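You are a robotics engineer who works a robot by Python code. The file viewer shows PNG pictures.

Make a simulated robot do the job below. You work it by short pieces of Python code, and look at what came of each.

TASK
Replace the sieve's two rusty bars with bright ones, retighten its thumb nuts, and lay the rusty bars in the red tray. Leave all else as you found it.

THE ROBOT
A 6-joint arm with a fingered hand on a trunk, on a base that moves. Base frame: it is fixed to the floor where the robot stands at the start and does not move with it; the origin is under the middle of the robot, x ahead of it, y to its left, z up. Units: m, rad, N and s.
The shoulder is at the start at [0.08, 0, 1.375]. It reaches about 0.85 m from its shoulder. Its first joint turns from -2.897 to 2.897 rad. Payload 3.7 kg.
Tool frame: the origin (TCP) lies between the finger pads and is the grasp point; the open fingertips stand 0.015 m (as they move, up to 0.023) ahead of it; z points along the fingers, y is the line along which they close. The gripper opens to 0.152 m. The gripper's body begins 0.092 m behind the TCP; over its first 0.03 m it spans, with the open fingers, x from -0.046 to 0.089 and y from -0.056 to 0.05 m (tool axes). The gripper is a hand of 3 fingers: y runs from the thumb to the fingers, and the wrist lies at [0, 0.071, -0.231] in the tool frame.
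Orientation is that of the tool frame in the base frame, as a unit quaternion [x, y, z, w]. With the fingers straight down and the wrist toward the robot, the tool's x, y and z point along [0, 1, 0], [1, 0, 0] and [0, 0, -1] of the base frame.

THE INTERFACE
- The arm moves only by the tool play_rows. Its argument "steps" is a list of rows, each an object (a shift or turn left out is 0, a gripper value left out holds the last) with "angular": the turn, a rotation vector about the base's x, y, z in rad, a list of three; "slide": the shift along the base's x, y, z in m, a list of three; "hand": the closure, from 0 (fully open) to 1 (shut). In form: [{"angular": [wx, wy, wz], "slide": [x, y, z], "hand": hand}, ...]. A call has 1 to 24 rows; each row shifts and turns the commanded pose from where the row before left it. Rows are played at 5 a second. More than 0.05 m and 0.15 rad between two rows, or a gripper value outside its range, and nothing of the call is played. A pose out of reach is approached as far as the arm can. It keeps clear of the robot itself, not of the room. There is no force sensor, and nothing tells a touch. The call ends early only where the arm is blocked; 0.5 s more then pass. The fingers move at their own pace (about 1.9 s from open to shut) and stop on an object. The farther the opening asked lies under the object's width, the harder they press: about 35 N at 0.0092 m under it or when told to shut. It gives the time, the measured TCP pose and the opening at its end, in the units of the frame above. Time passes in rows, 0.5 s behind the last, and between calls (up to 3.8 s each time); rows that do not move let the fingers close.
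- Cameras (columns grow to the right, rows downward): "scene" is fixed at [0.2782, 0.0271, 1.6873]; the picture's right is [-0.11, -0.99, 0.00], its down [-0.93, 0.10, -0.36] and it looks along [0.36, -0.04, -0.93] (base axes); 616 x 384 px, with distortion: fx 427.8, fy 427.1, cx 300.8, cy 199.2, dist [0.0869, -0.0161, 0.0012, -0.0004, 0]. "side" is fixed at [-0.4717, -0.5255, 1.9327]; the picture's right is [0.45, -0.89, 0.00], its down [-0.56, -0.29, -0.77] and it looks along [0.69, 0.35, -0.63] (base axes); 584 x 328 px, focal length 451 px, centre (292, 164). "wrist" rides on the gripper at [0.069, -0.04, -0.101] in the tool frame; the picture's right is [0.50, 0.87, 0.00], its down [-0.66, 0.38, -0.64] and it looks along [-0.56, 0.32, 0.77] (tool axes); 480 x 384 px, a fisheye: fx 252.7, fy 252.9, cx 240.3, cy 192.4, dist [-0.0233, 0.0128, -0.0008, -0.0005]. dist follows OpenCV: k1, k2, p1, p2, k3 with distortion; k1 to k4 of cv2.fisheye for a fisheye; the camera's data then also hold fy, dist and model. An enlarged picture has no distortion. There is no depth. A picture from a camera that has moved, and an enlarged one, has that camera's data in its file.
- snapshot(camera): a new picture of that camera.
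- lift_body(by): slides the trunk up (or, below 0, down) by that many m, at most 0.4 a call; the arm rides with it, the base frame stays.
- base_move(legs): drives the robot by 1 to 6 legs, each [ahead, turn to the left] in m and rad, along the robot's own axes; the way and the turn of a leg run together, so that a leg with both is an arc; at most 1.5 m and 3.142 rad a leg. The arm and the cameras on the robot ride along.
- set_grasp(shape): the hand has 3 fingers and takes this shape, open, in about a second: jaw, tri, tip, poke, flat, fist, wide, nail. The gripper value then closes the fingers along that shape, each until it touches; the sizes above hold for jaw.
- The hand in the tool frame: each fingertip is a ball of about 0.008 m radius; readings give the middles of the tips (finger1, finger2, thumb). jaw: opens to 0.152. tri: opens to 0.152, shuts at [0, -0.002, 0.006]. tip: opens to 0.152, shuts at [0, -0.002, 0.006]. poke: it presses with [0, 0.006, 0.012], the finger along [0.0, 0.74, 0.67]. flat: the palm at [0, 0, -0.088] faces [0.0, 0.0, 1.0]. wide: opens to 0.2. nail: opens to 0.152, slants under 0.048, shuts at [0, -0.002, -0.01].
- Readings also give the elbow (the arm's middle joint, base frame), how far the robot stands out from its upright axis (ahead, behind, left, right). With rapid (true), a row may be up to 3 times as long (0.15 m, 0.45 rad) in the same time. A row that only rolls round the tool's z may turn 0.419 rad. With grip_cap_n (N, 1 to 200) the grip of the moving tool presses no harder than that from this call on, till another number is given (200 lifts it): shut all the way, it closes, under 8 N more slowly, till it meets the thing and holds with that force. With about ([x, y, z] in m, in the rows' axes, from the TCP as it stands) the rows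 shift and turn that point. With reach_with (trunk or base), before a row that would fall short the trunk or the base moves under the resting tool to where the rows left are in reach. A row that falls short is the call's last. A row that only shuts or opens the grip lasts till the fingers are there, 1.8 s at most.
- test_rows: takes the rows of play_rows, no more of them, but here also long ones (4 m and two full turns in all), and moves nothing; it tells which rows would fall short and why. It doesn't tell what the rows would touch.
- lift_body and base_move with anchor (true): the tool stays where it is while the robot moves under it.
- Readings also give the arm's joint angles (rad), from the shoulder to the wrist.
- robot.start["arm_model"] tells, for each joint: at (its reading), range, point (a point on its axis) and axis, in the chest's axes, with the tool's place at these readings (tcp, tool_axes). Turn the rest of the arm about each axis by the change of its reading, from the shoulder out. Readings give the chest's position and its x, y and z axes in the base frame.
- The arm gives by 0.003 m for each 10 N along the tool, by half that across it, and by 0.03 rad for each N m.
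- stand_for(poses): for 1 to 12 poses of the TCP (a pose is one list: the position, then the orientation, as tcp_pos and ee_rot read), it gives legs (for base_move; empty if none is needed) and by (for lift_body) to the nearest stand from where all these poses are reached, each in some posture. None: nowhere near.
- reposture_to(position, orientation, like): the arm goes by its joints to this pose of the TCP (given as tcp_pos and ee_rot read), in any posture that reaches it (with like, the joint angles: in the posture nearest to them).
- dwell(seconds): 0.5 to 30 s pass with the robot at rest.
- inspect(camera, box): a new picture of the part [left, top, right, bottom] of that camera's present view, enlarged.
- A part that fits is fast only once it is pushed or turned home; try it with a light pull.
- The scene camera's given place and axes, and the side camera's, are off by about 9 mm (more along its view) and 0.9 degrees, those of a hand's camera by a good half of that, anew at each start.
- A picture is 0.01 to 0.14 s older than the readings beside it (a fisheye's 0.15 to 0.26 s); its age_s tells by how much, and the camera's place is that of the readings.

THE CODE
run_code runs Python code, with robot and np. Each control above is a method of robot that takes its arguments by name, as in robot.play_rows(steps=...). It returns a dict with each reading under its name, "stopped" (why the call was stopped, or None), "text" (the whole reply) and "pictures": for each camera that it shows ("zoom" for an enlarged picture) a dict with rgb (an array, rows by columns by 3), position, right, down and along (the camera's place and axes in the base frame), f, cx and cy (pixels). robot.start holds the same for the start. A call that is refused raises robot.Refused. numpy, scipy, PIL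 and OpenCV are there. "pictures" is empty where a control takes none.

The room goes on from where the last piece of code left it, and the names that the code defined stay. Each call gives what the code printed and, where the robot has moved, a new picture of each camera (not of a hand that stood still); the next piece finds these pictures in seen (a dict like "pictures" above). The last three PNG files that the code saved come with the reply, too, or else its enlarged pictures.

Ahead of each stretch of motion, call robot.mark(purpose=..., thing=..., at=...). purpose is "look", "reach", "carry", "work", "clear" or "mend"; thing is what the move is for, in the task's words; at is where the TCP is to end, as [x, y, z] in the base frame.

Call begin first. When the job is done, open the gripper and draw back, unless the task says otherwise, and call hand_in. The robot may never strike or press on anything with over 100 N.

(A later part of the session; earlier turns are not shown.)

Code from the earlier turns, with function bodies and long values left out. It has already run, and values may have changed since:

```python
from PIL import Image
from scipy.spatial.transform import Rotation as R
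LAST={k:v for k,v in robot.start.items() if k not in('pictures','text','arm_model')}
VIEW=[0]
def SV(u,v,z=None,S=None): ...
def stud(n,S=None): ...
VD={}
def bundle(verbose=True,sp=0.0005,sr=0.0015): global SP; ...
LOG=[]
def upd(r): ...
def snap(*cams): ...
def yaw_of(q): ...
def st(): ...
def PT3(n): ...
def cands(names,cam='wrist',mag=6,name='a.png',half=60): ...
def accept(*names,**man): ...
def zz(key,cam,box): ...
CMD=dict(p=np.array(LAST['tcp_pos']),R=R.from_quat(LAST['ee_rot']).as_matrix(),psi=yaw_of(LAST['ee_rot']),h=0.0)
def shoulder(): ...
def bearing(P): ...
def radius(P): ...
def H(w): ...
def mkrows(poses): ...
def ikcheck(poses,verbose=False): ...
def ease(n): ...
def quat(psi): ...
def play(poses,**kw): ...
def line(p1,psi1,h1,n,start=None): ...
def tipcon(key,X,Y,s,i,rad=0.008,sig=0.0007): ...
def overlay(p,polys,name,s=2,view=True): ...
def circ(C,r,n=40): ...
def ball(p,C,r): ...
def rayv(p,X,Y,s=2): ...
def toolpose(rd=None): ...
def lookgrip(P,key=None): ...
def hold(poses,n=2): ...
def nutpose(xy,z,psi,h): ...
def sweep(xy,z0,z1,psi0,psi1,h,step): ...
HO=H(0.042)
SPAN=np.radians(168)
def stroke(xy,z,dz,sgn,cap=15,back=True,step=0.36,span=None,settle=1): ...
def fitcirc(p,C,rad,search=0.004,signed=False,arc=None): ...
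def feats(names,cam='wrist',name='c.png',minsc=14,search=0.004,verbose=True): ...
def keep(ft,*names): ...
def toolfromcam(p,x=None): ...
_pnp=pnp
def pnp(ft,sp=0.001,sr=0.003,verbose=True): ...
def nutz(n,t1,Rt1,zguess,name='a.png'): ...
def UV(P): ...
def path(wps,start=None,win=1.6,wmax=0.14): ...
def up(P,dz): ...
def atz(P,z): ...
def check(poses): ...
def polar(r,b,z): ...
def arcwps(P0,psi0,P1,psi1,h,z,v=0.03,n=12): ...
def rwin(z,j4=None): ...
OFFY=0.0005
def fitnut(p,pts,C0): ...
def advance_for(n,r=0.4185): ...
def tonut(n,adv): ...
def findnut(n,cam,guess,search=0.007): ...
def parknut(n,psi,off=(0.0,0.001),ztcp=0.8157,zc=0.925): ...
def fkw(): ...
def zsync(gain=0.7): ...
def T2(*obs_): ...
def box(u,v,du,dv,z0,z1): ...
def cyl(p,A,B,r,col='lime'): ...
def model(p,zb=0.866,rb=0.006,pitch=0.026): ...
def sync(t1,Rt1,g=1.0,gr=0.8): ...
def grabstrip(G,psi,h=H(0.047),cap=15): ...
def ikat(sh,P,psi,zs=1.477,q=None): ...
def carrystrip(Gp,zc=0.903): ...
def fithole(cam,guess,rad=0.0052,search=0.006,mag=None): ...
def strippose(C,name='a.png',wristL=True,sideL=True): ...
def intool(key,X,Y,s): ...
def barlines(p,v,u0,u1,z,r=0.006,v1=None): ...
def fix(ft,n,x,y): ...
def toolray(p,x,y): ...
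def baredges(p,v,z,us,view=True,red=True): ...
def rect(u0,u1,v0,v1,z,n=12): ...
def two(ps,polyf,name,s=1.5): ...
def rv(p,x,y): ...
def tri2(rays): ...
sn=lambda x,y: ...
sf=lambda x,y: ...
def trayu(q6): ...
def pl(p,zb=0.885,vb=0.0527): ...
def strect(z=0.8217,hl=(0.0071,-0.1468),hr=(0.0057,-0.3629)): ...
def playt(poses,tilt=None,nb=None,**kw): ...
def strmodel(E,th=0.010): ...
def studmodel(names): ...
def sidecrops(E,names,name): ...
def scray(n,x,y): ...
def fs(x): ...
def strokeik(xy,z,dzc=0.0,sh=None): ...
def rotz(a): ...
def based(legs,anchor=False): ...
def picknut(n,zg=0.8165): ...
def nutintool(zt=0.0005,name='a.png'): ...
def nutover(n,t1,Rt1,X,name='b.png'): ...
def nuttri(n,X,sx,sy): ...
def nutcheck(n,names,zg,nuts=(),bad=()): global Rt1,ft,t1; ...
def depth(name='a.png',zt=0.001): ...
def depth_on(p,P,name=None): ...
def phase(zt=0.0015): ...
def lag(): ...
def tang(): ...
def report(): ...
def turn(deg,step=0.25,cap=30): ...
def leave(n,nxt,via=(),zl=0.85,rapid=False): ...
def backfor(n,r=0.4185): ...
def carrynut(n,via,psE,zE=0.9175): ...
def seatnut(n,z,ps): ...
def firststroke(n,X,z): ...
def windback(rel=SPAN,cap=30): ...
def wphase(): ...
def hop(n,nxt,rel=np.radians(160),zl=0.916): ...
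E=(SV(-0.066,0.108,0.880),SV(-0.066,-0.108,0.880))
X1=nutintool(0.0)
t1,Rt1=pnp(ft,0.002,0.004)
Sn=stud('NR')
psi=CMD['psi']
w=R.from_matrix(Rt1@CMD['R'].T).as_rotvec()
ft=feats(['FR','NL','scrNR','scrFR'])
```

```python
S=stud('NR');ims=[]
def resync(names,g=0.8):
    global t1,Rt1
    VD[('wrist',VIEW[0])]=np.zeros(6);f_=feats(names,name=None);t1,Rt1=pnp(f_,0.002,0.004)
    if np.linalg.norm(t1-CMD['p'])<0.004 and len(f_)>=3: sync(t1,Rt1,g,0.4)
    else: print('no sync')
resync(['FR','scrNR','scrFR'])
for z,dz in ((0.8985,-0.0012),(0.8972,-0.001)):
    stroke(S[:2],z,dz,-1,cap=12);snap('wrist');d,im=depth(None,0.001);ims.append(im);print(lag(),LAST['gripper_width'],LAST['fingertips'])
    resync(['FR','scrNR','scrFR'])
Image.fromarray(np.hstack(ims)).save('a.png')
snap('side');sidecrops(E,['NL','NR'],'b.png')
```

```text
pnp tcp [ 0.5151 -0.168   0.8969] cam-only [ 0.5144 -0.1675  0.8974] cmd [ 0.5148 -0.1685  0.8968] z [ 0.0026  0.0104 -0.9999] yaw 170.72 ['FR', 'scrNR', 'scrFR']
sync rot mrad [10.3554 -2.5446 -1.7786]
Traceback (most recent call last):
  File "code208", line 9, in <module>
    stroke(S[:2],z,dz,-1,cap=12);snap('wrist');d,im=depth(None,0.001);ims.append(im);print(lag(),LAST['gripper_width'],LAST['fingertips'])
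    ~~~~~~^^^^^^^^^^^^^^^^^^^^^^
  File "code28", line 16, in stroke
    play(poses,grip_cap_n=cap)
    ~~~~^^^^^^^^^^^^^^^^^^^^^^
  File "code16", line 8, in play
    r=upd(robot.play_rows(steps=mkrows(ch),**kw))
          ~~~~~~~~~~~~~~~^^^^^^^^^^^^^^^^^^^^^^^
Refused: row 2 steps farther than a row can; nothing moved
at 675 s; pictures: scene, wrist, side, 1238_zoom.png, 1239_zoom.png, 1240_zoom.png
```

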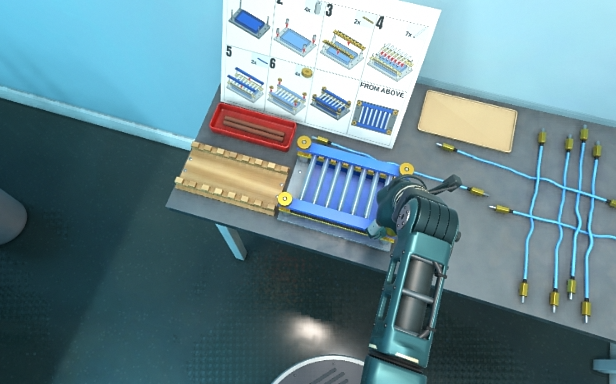

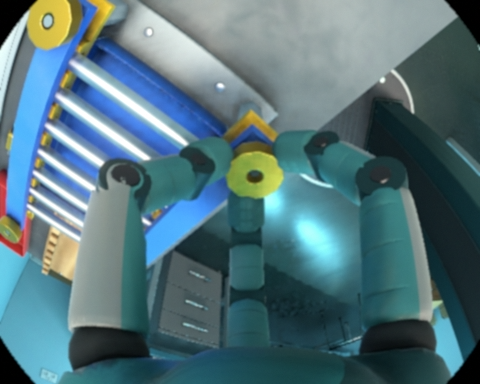

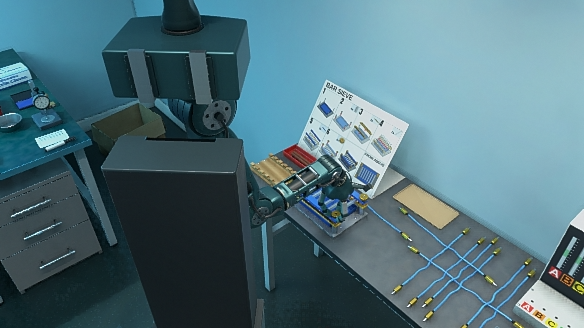

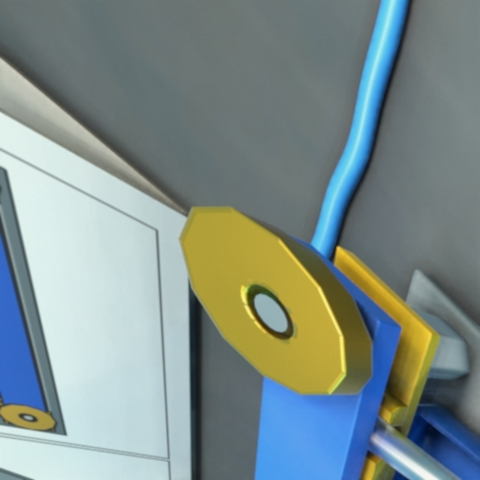

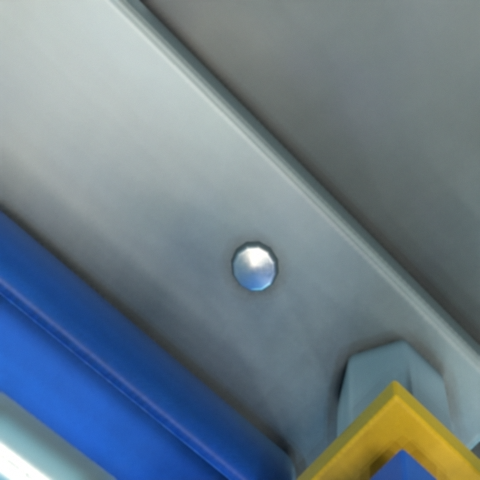

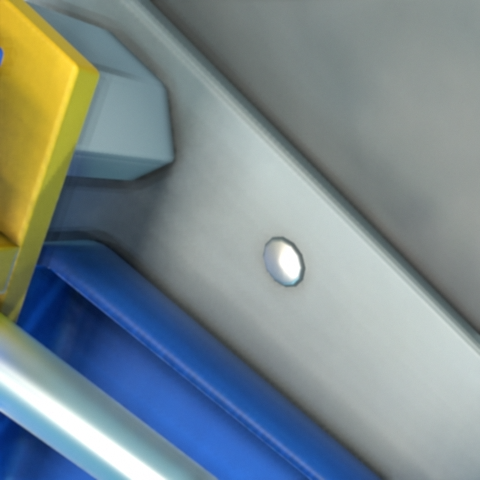

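```python
def stroke2(z,dz,cap=12):
    b=bearing(S);a0=b+SPAN;a1=b-SPAN;ps=CMD['psi']+0.13
    poses=[(CMD['p'].copy(),CMD['psi'],HO),nutpose(S[:2],z,ps,HO)]
    n=int(np.ceil((a0-ps)/0.405+0.7));tt=np.r_[np.arange(1,n)/(n-0.5),1.0]
    poses+=[nutpose(S[:2],z,ps+(a0-ps)*t,HO) for t in tt]+[nutpose(S[:2],z,a0,1.0)]
    play(poses,grip_cap_n=cap)
    play(hold(sweep(S[:2],z,z+dz,CMD['psi'],a1,1.0,0.36),1),grip_cap_n=cap)
ims=[]
for z,dz in ((0.8985,-0.0012),(0.8972,-0.001)):
    stroke2(z,dz);snap('wrist');d,im=depth(None,0.001);ims.append(im);print(lag(),LAST['gripper_width'],LAST['fingertips'])
    resync(['FR','scrNR','scrFR'])
Image.fromarray(np.hstack(ims)).save('a.png')
snap('side');sidecrops(E,['NL','NR'],'b.png')
```

```text
nut top above stud top mm 3.5 score 27
-0.26 0.024 [[0.0171, 0.01, 0.006], [-0.0173, 0.0108, 0.0061], [0.0002, -0.0188, 0.005]]
pnp tcp [ 0.5131 -0.1693  0.897 ] cam-only [ 0.5124 -0.1717  0.8961] cmd [ 0.5136 -0.1707  0.8973] z [ 0.0071 -0.0029 -1.    ] yaw 170.62 ['scrNR']
no sync
nut top above stud top mm 2.38 score 25
0.06 0.0224 [[0.0174, 0.0104, 0.0059], [-0.0158, 0.0095, 0.0062], [0.0001, -0.0198, 0.006]]
pnp tcp [ 0.5144 -0.1695  0.8947] cam-only [ 0.5134 -0.1699  0.8944] cmd [ 0.5136 -0.1707  0.8962] z [ 0.0044 -0.0024 -1.    ] yaw 170.81 ['FR', 'scrNR', 'scrFR']
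sync rot mrad [-2.4195 -4.4096 -0.9489]
at 695 s; pictures: scene, wrist, side, a.png, b.png
```

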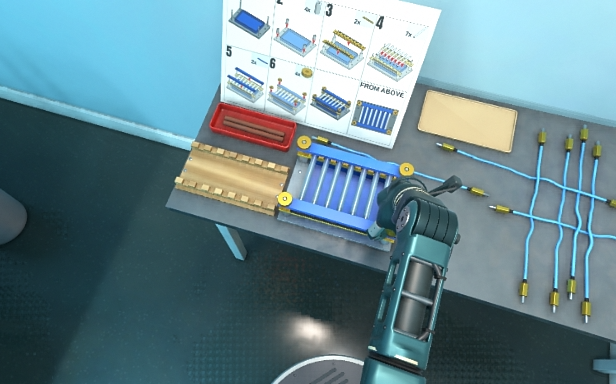

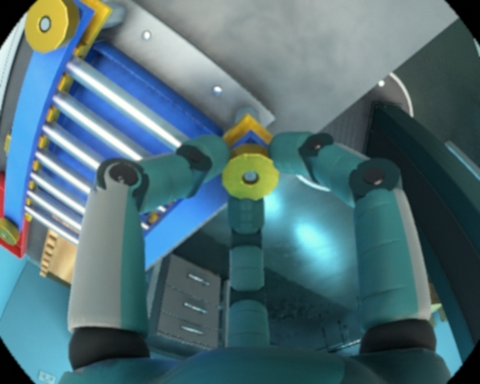

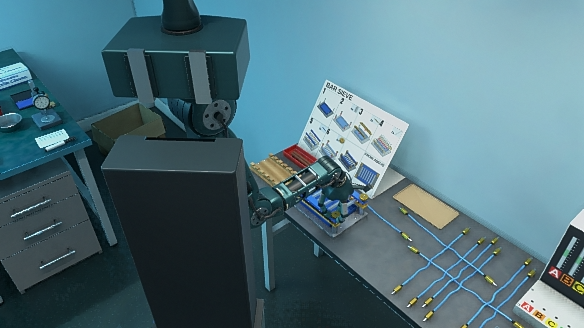

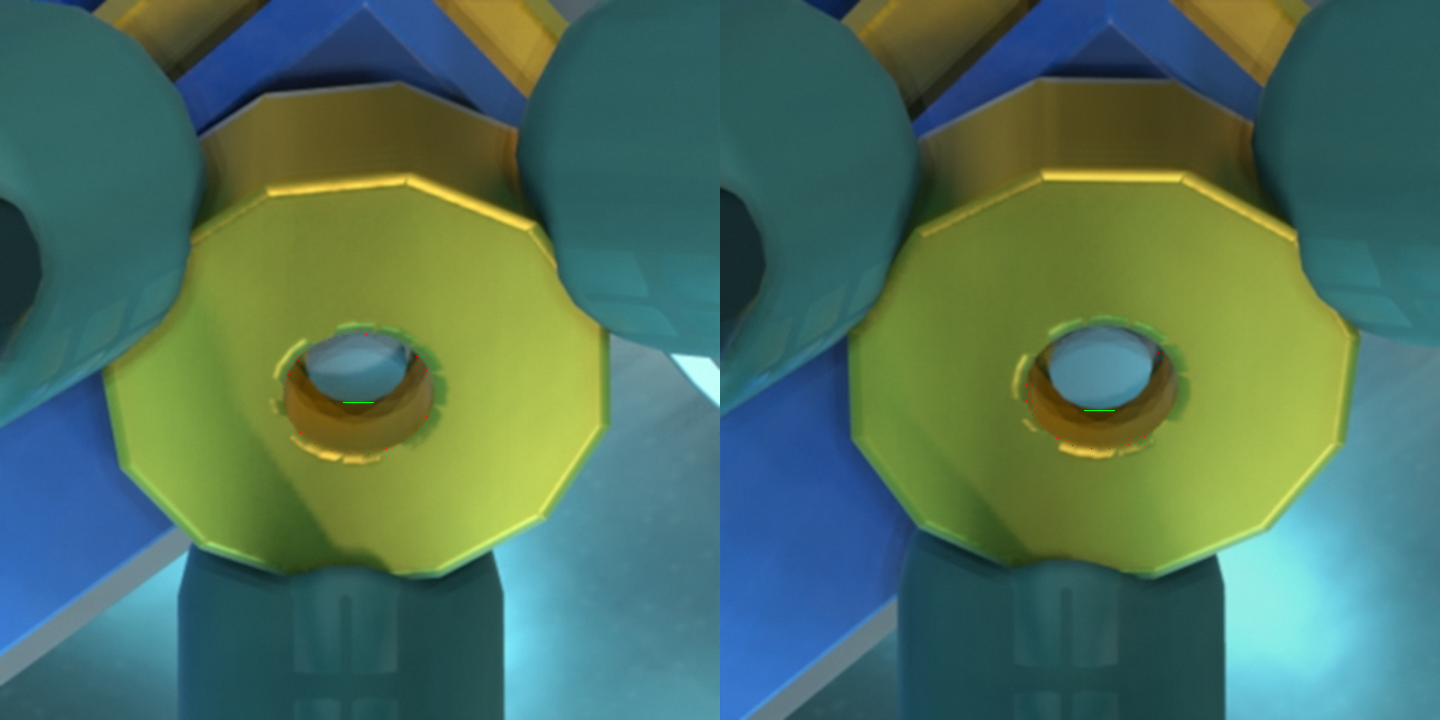

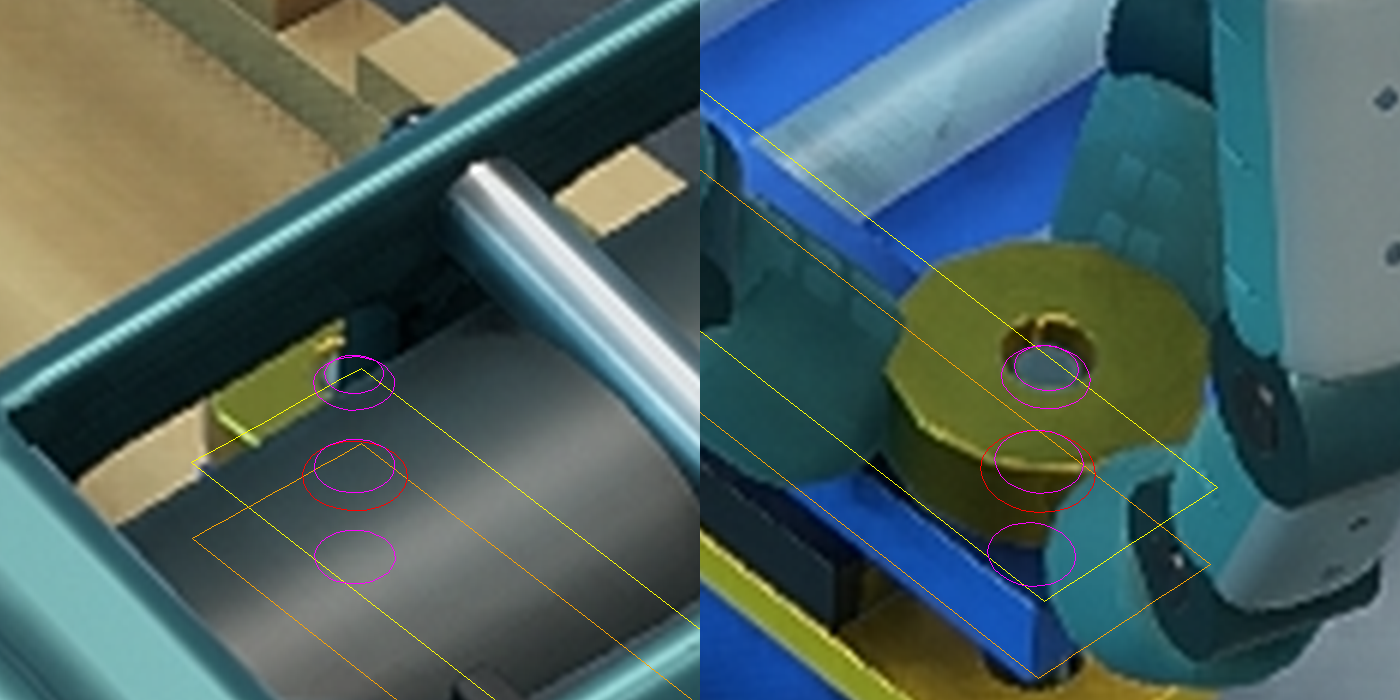

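```python
ims=[]
stroke2(0.8963,-0.0004);snap('wrist');d,im=depth(None,0.001);ims.append(im);print(lag(),LAST['gripper_width'],LAST['fingertips'])
resync(['FR','scrNR','scrFR'])
Image.fromarray(np.hstack(ims)).save('a.png')
snap('side');sidecrops(E,['NL','NR'],'b.png')
```

```text
nut top above stud top mm 1.08 score 32
0.12 0.023 [[0.0179, 0.0112, 0.0055], [-0.0169, 0.0097, 0.0066], [0.0001, -0.0178, 0.0061]]
pnp tcp [ 0.5135 -0.1705  0.8954] cam-only [ 0.5127 -0.1706  0.8956] cmd [ 0.5136 -0.1707  0.8959] z [ 0.005   0.0004 -1.    ] yaw 170.84 ['FR', 'scrNR', 'scrFR']
sync rot mrad [ 0.354  -5.0372  0.6748]
at 704 s; pictures: scene, wrist, side, a.png, b.png
```

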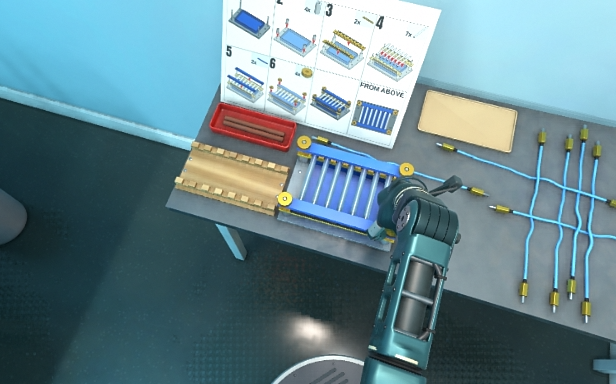

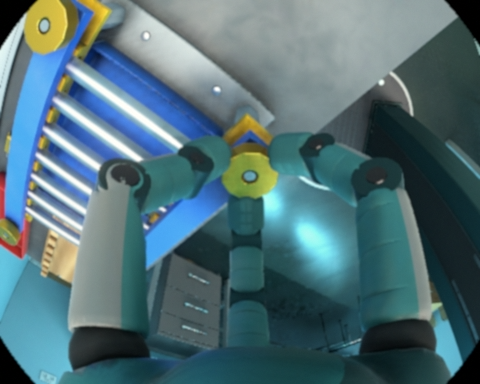

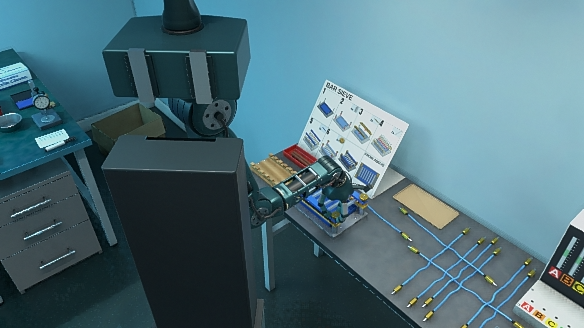

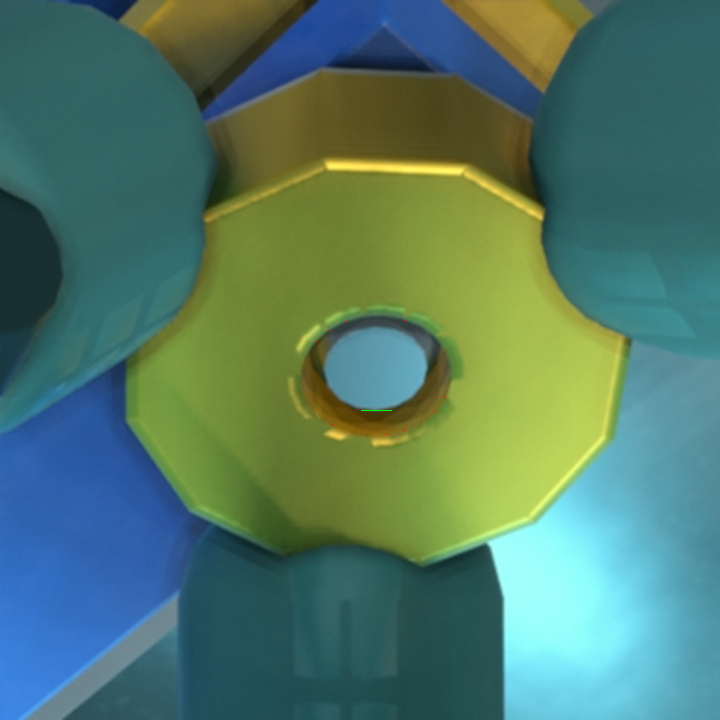

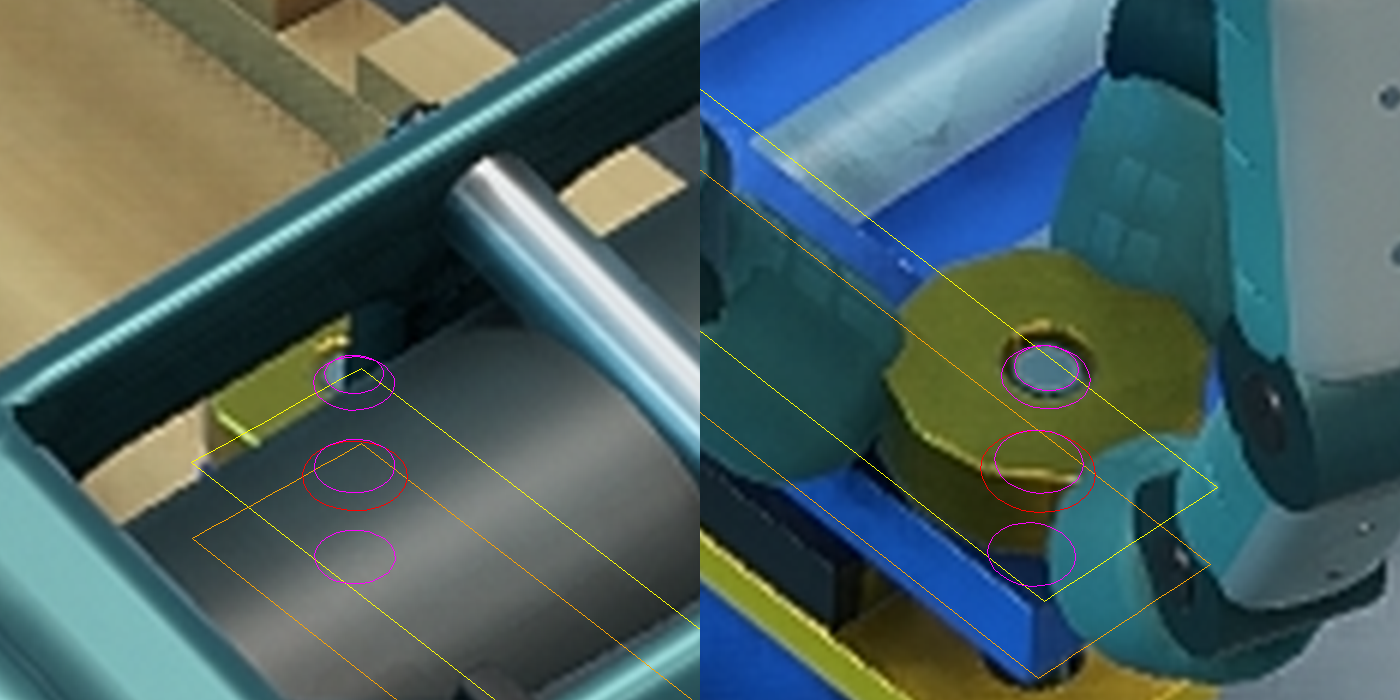

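```python
ZN=0.8958
windback(cap=40);snap('wrist');print('start lag',lag(),'wphase',wphase(),np.degrees(CMD['psi']))
turn(110,0.25,cap=40);im=report();Image.fromarray(im).save('a.png');print(wphase())
```

```text
Traceback (most recent call last):
  File "code211", line 2, in <module>
    windback(cap=40);snap('wrist');print('start lag',lag(),'wphase',wphase(),np.degrees(CMD['psi']))
                                                                    ~~~~~~^^
  File "code174", line 1, in wphase
    def wphase(): return round(float((np.degrees(yaw_of(LAST['ee_rot']))-phase())%30),1)
                                                                         ~~~~~^^
  File "code159", line 4, in phase
    t0,Rt0=toolfromcam(FULL['wrist']);p=Z[f'wd{VIEW[0]}']
                                        ~^^^^^^^^^^^^^^^^
KeyError: 'wd229'
at 709 s; pictures: scene, wrist, side
```

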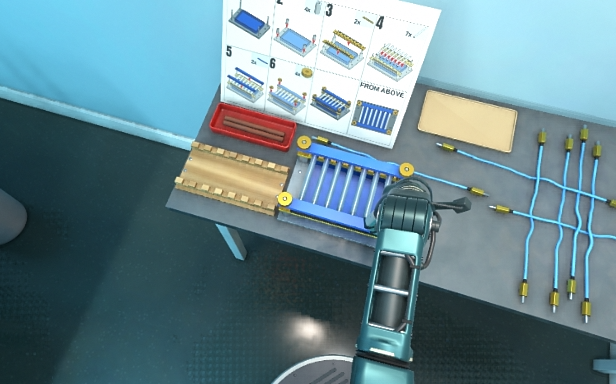

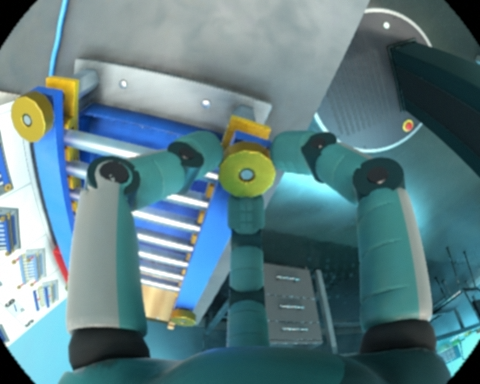

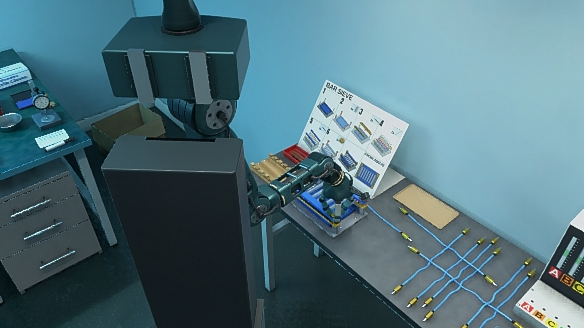

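```python
im0=report();print(wphase(),LAST['fingertips'])
turn(110,0.25,cap=40);im=report();Image.fromarray(np.hstack([im0,im])).save('a.png');print(wphase())
```

```text
nut top above stud top mm 1.01 score 31
  rel 168 lag -0.56 tips turned [1.5 1.8 1.2] phase 24.5 w 0.0257
1.7 [[0.0173, 0.0106, 0.0046], [-0.0166, 0.0089, 0.0054], [0.0004, -0.0196, 0.0052]]
nut top above stud top mm 0.72 score 28
  rel 58 lag 0.01 tips turned [-1.6 -0.4  2.1] phase 26.0 w 0.0257
10.8
at 713 s; pictures: scene, wrist, side, a.png
```

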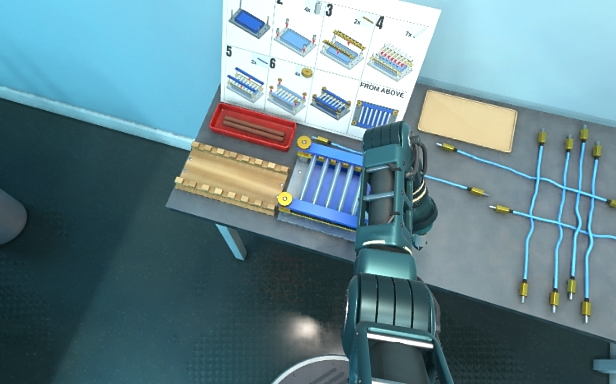

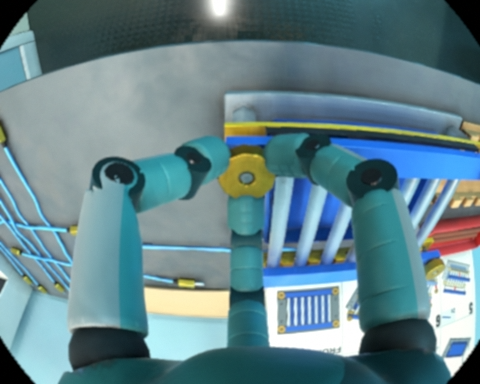

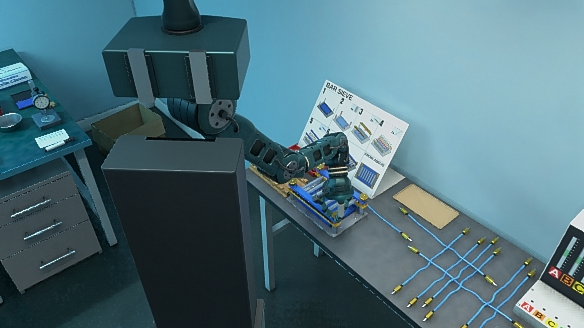

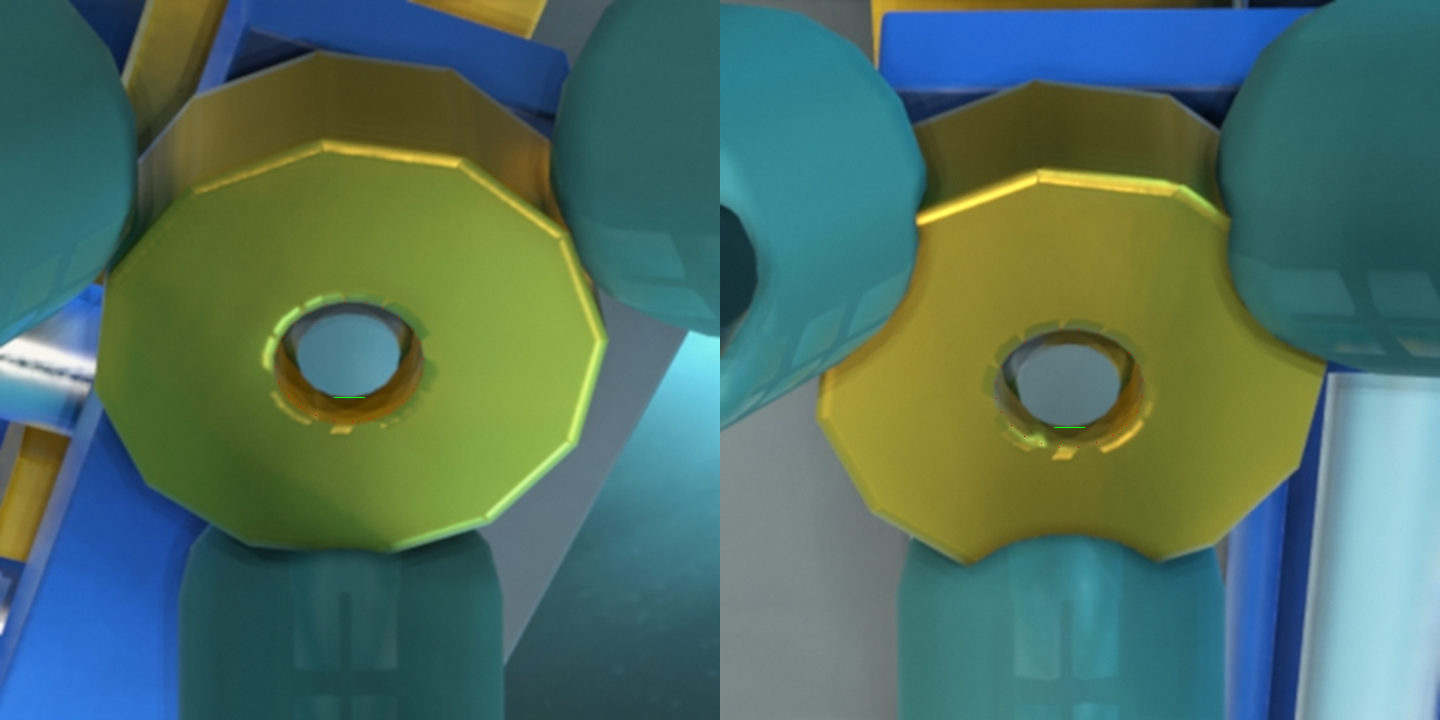

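```python
turn(50,0.15,cap=40);im=report();Image.fromarray(im).save('a.png');print(wphase(),LAST['joint angles'])
```

```text
nut top above stud top mm 0.54 score 33
  rel 8 lag 0.16 tips turned [-1.6 -0.5  2.1] phase 24.5 w 0.0256
22.4 [0.778, 0.721, 0.0, 0.525, -0.086, -1.939, -0.126]
at 715 s; pictures: scene, wrist, side, a.png
```

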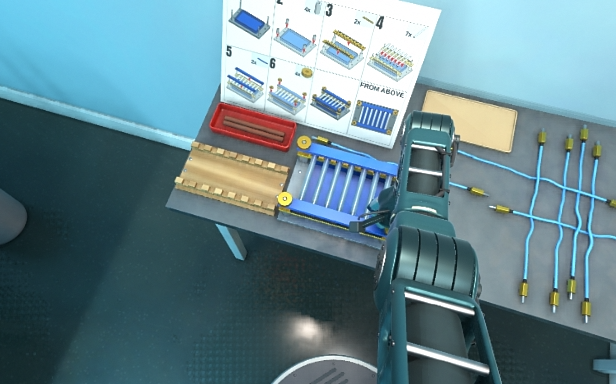

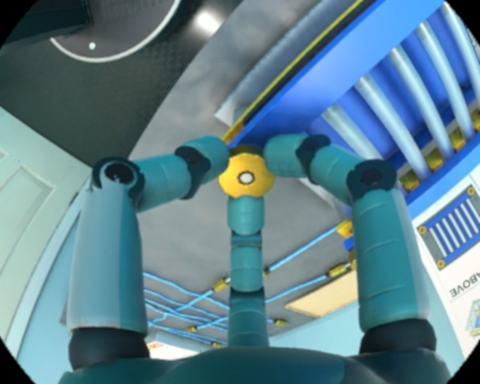

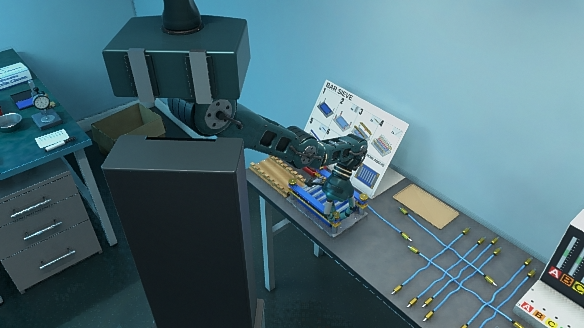

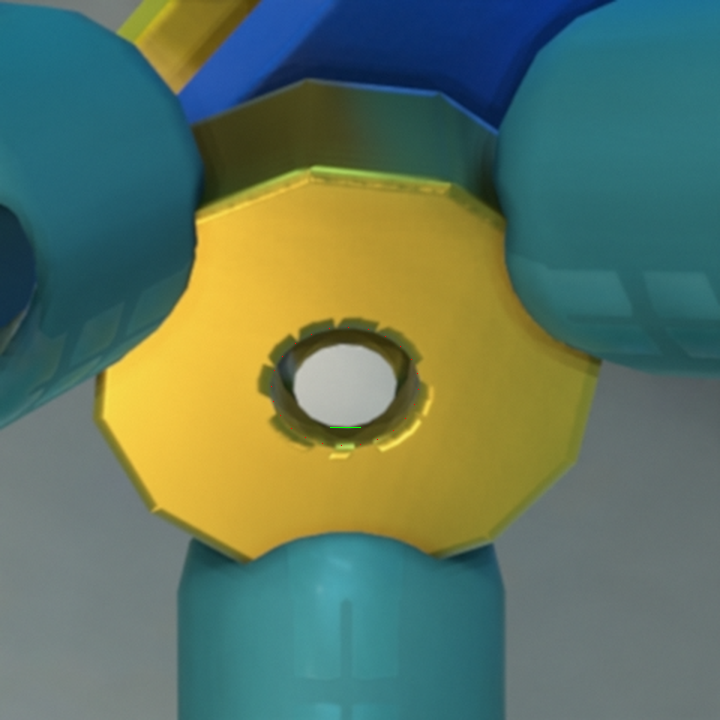

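```python
turn(30,0.12,cap=40);im=report();Image.fromarray(im).save('a.png');print(wphase(),LAST['joint angles'])
```

```text
nut top above stud top mm 0.49 score 25
  rel -22 lag 0.27 tips turned [-1.6  2.7  2.1] phase 29.0 w 0.0256
18.0 [0.853, 0.688, 0.0, 0.593, 0.222, -1.943, 0.333]
at 717 s; pictures: scene, wrist, side, a.png
```

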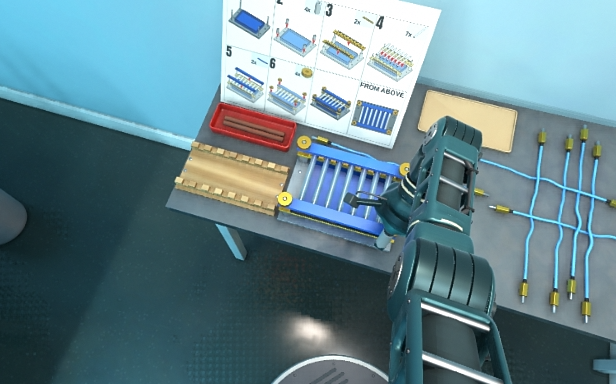

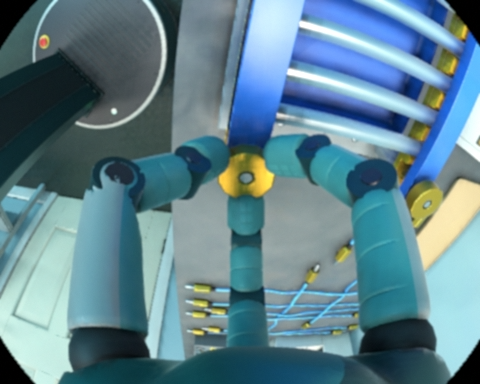

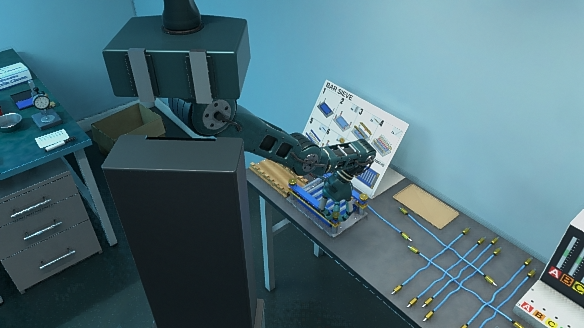

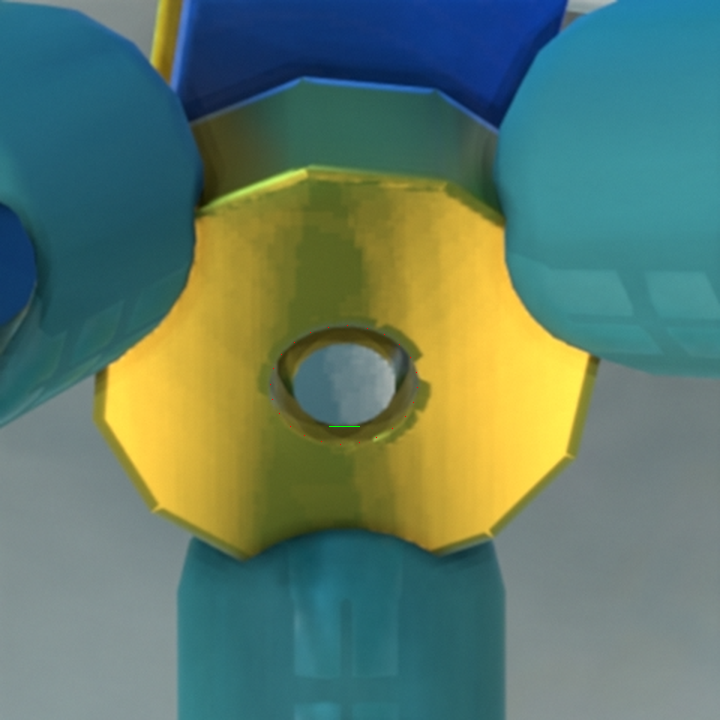

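```python
turn(30,0.12,cap=40);im=report();Image.fromarray(im).save('a.png');print(wphase(),LAST['joint angles'])
```

```text
nut top above stud top mm 0.47 score 36
  rel -52 lag 0.26 tips turned [-1.6 -1.2  2.1] phase 21.5 w 0.0257
25.5 [0.918, 0.569, 0.0, 0.822, 0.496, -1.883, 0.813]
at 719 s; pictures: scene, wrist, side, a.png
```

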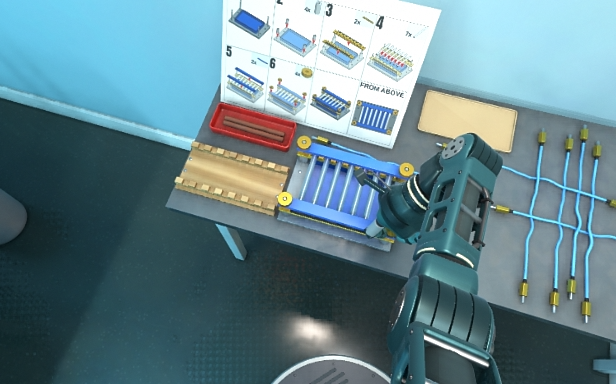

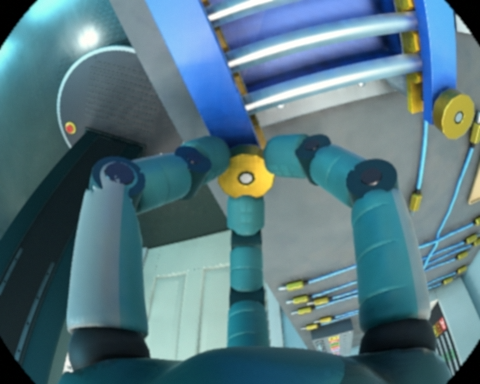

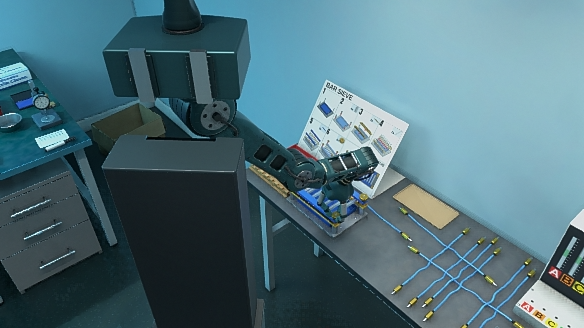

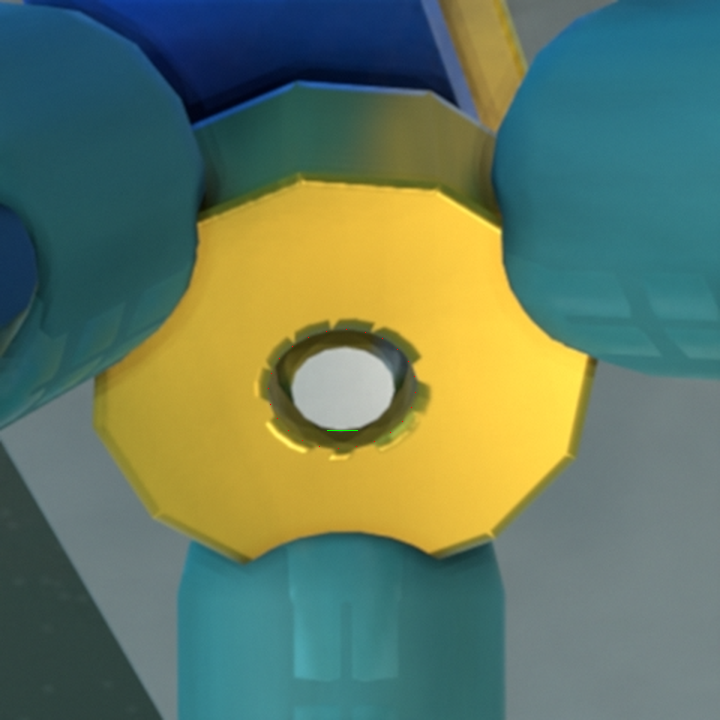

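```python
turn(25,0.11,cap=40);im=report();Image.fromarray(im).save('a.png');print(wphase(),LAST['joint angles'])
VD[('wrist',VIEW[0])]=np.zeros(6);snap('side');sidecrops(E,['NL','NR'],'b.png')
f_=feats(['FR','scrNR','scrFR','NL','FL'],name='c.png');t1,Rt1=pnp(f_,0.002,0.01);print('cmd yaw',np.degrees(CMD['psi']))
```

```text
nut top above stud top mm 0.39 score 33
  rel -77 lag 0.67 tips turned [-1.6 -1.2  2.1] phase 21.0 w 0.0254
1.4 [0.955, 0.457, 0.0, 1.019, 0.644, -1.742, 1.199]
pnp tcp [ 0.5138 -0.1715  0.8938] cam-only [ 0.5136 -0.1711  0.8948] cmd [ 0.5131 -0.1701  0.8958] z [ 0.0018 -0.0042 -1.    ] yaw -97.65 ['FR', 'scrNR', 'scrFR']
cmd yaw -98.23883739006598
at 731 s; pictures: scene, wrist, side, a.png, b.png, c.png
```

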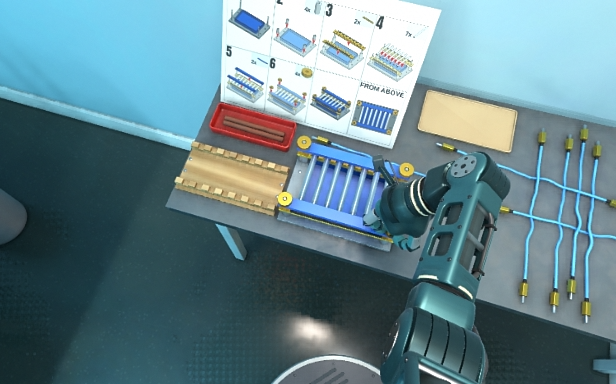

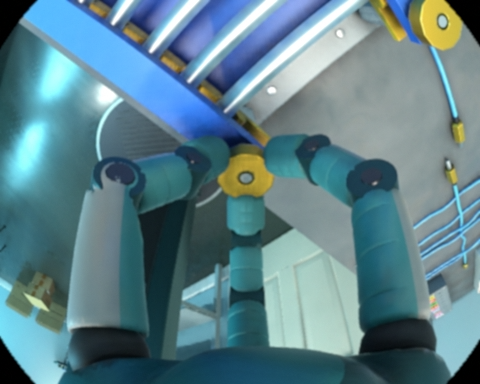

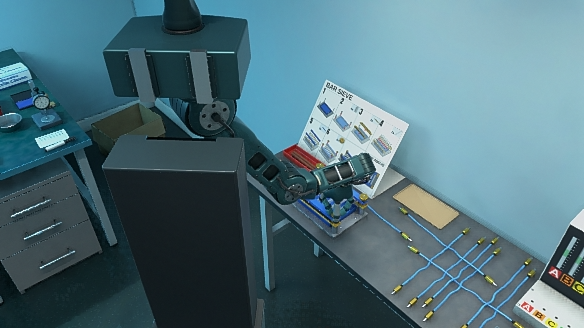

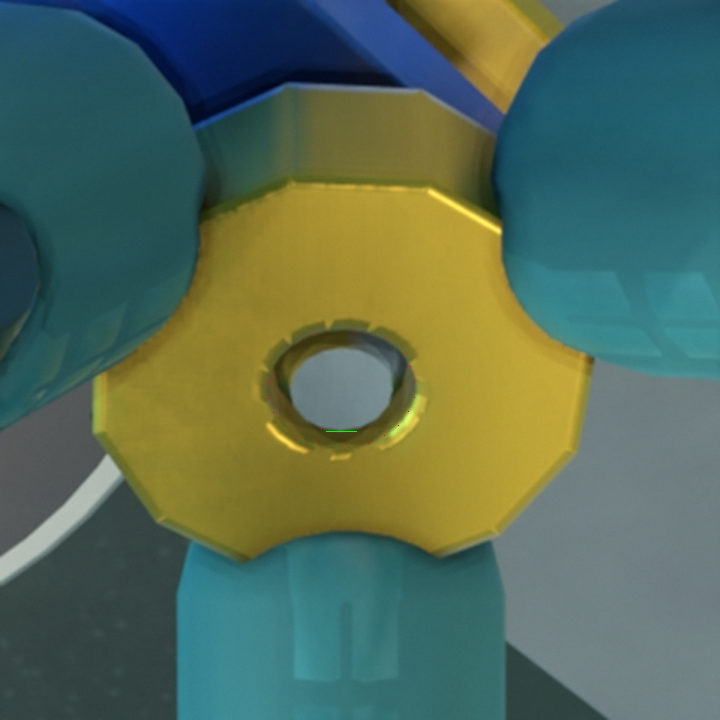

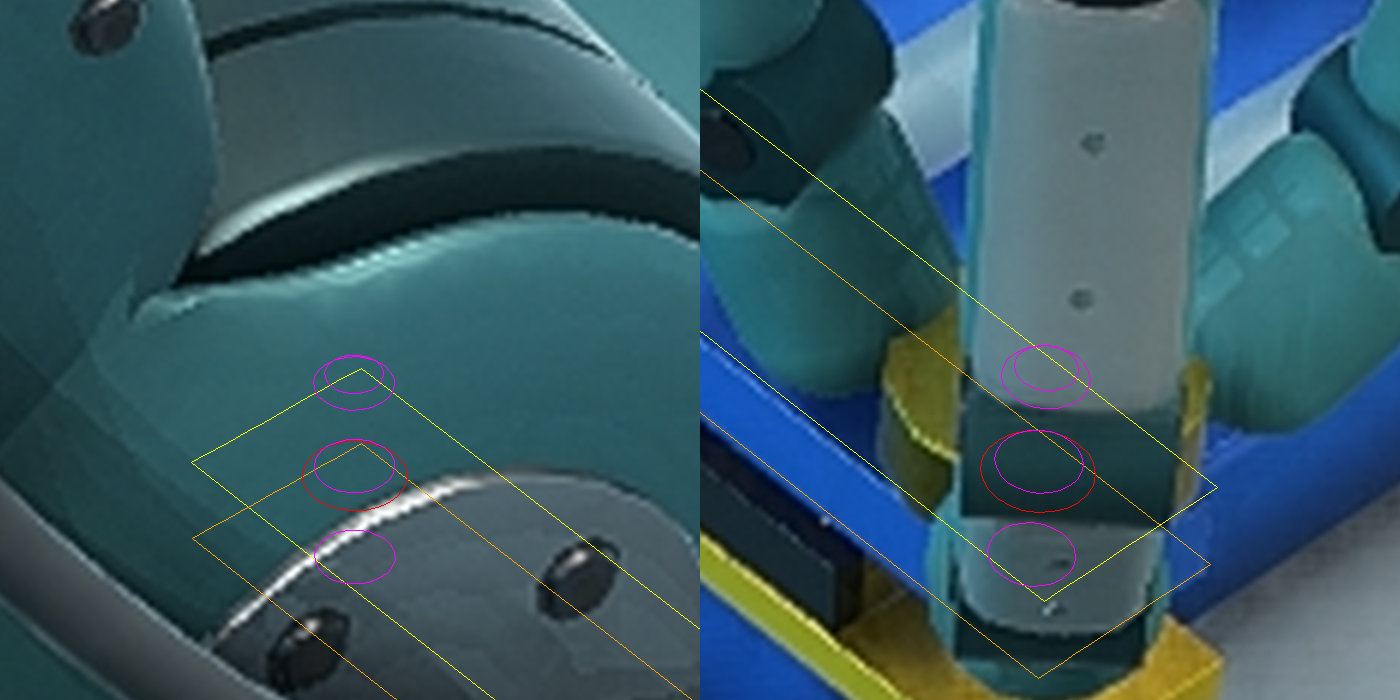

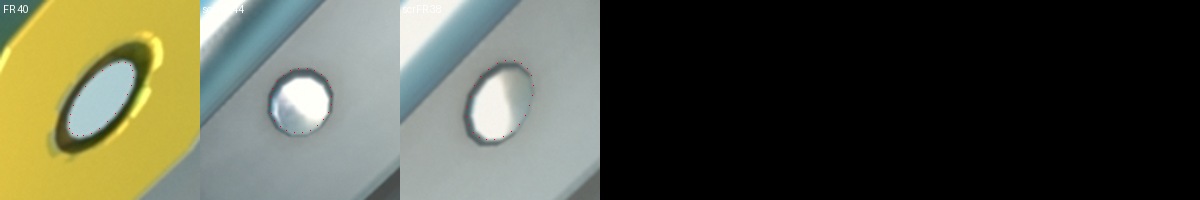

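```python
turn(18,0.1,cap=40);im=report();Image.fromarray(im).save('a.png');print(wphase(),LAST['joint angles'])
```

```text
nut top above stud top mm 1.59 score 30
  rel -95 lag 0.47 tips turned [-2.1 -1.1  0. ] phase 7.5 w 0.0262
26.7 [0.974, 0.377, 0.0, 1.152, 0.693, -1.604, 1.47]
at 737 s; pictures: scene, wrist, side, a.png
```

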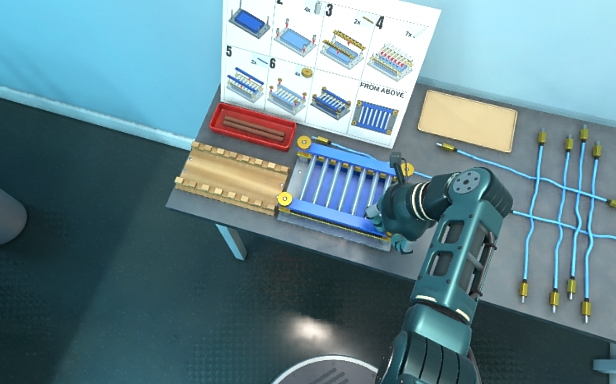

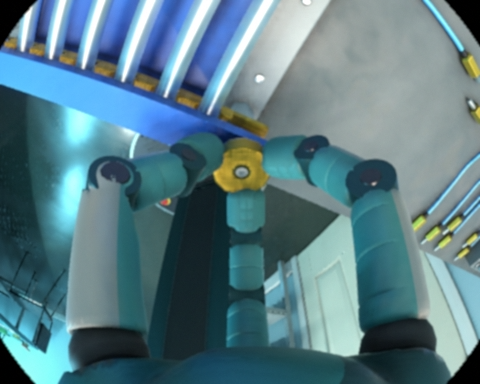

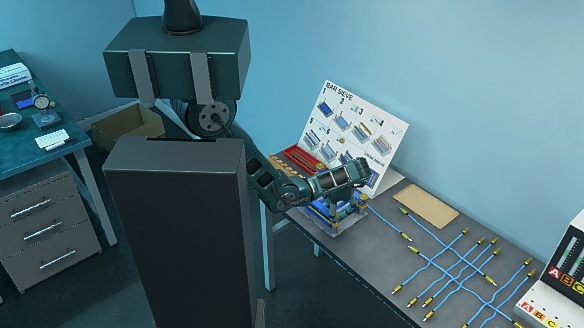

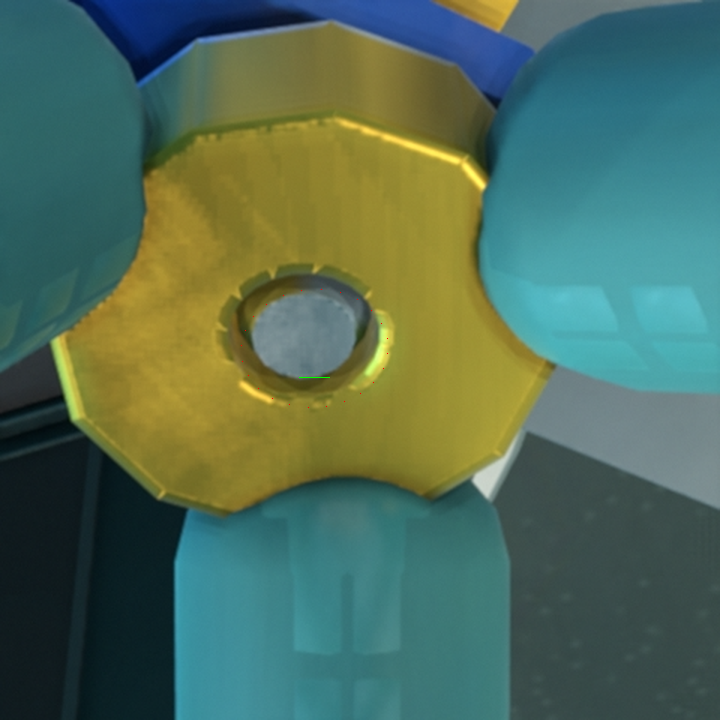

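```python
for L_ in LOG[-4:]: print(L_['time'],L_['tcp_pos'],round(np.degrees(yaw_of(L_['ee_rot'])),1),L_['chest position'],L_['fingertips'],L_['robot x, y, heading'])
VD[('wrist',VIEW[0])]=np.zeros(6)
f_=feats(['FR','scrNR','scrFR','NL','FL'],name='c.png');t1,Rt1=pnp(f_,0.002,0.01);print('cmd yaw',np.degrees(CMD['psi']))
print((up(S,0.0004)-t1)@Rt1*1000)
snap('side');sidecrops(E,['NL','NR'],'b.png')
```

```text
716.9 [0.5113, -0.1715, 0.8944] -43.0 [0.05, -0.05, 1.4768] [[0.0161, 0.0087, 0.0056], [-0.0163, 0.0084, 0.0058], [0.0007, -0.0188, 0.0053]] [0.0487, -0.055, 0.426]
718.8 [0.5122, -0.1704, 0.8939] -73.0 [0.0499, -0.0504, 1.4768] [[0.0161, 0.0087, 0.0056], [-0.017, 0.0103, 0.0046], [0.0007, -0.0188, 0.0053]] [0.0487, -0.055, 0.426]
720.8 [0.5124, -0.1708, 0.8939] -97.6 [0.0504, -0.0515, 1.476] [[0.0161, 0.0087, 0.0056], [-0.017, 0.0103, 0.0046], [0.0007, -0.0188, 0.0053]] [0.0487, -0.055, 0.426]
736.4 [0.5076, -0.1732, 0.8946] -115.8 [0.0478, -0.0526, 1.4755] [[0.0153, 0.0081, 0.0052], [-0.0131, 0.0079, 0.0048], [0.0, -0.0219, 0.0065]] [0.0487, -0.055, 0.426]
pnp tcp [ 0.5106 -0.1737  0.8959] cam-only [ 0.5101 -0.173   0.8961] cmd [ 0.5133 -0.1702  0.8958] z [-0.0003 -0.0035 -1.    ] yaw -115.83 ['scrNR']
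cmd yaw -116.23883739006598
[ 0.8436 -3.8728  2.2203]
at 737 s; pictures: c.png, b.png
```

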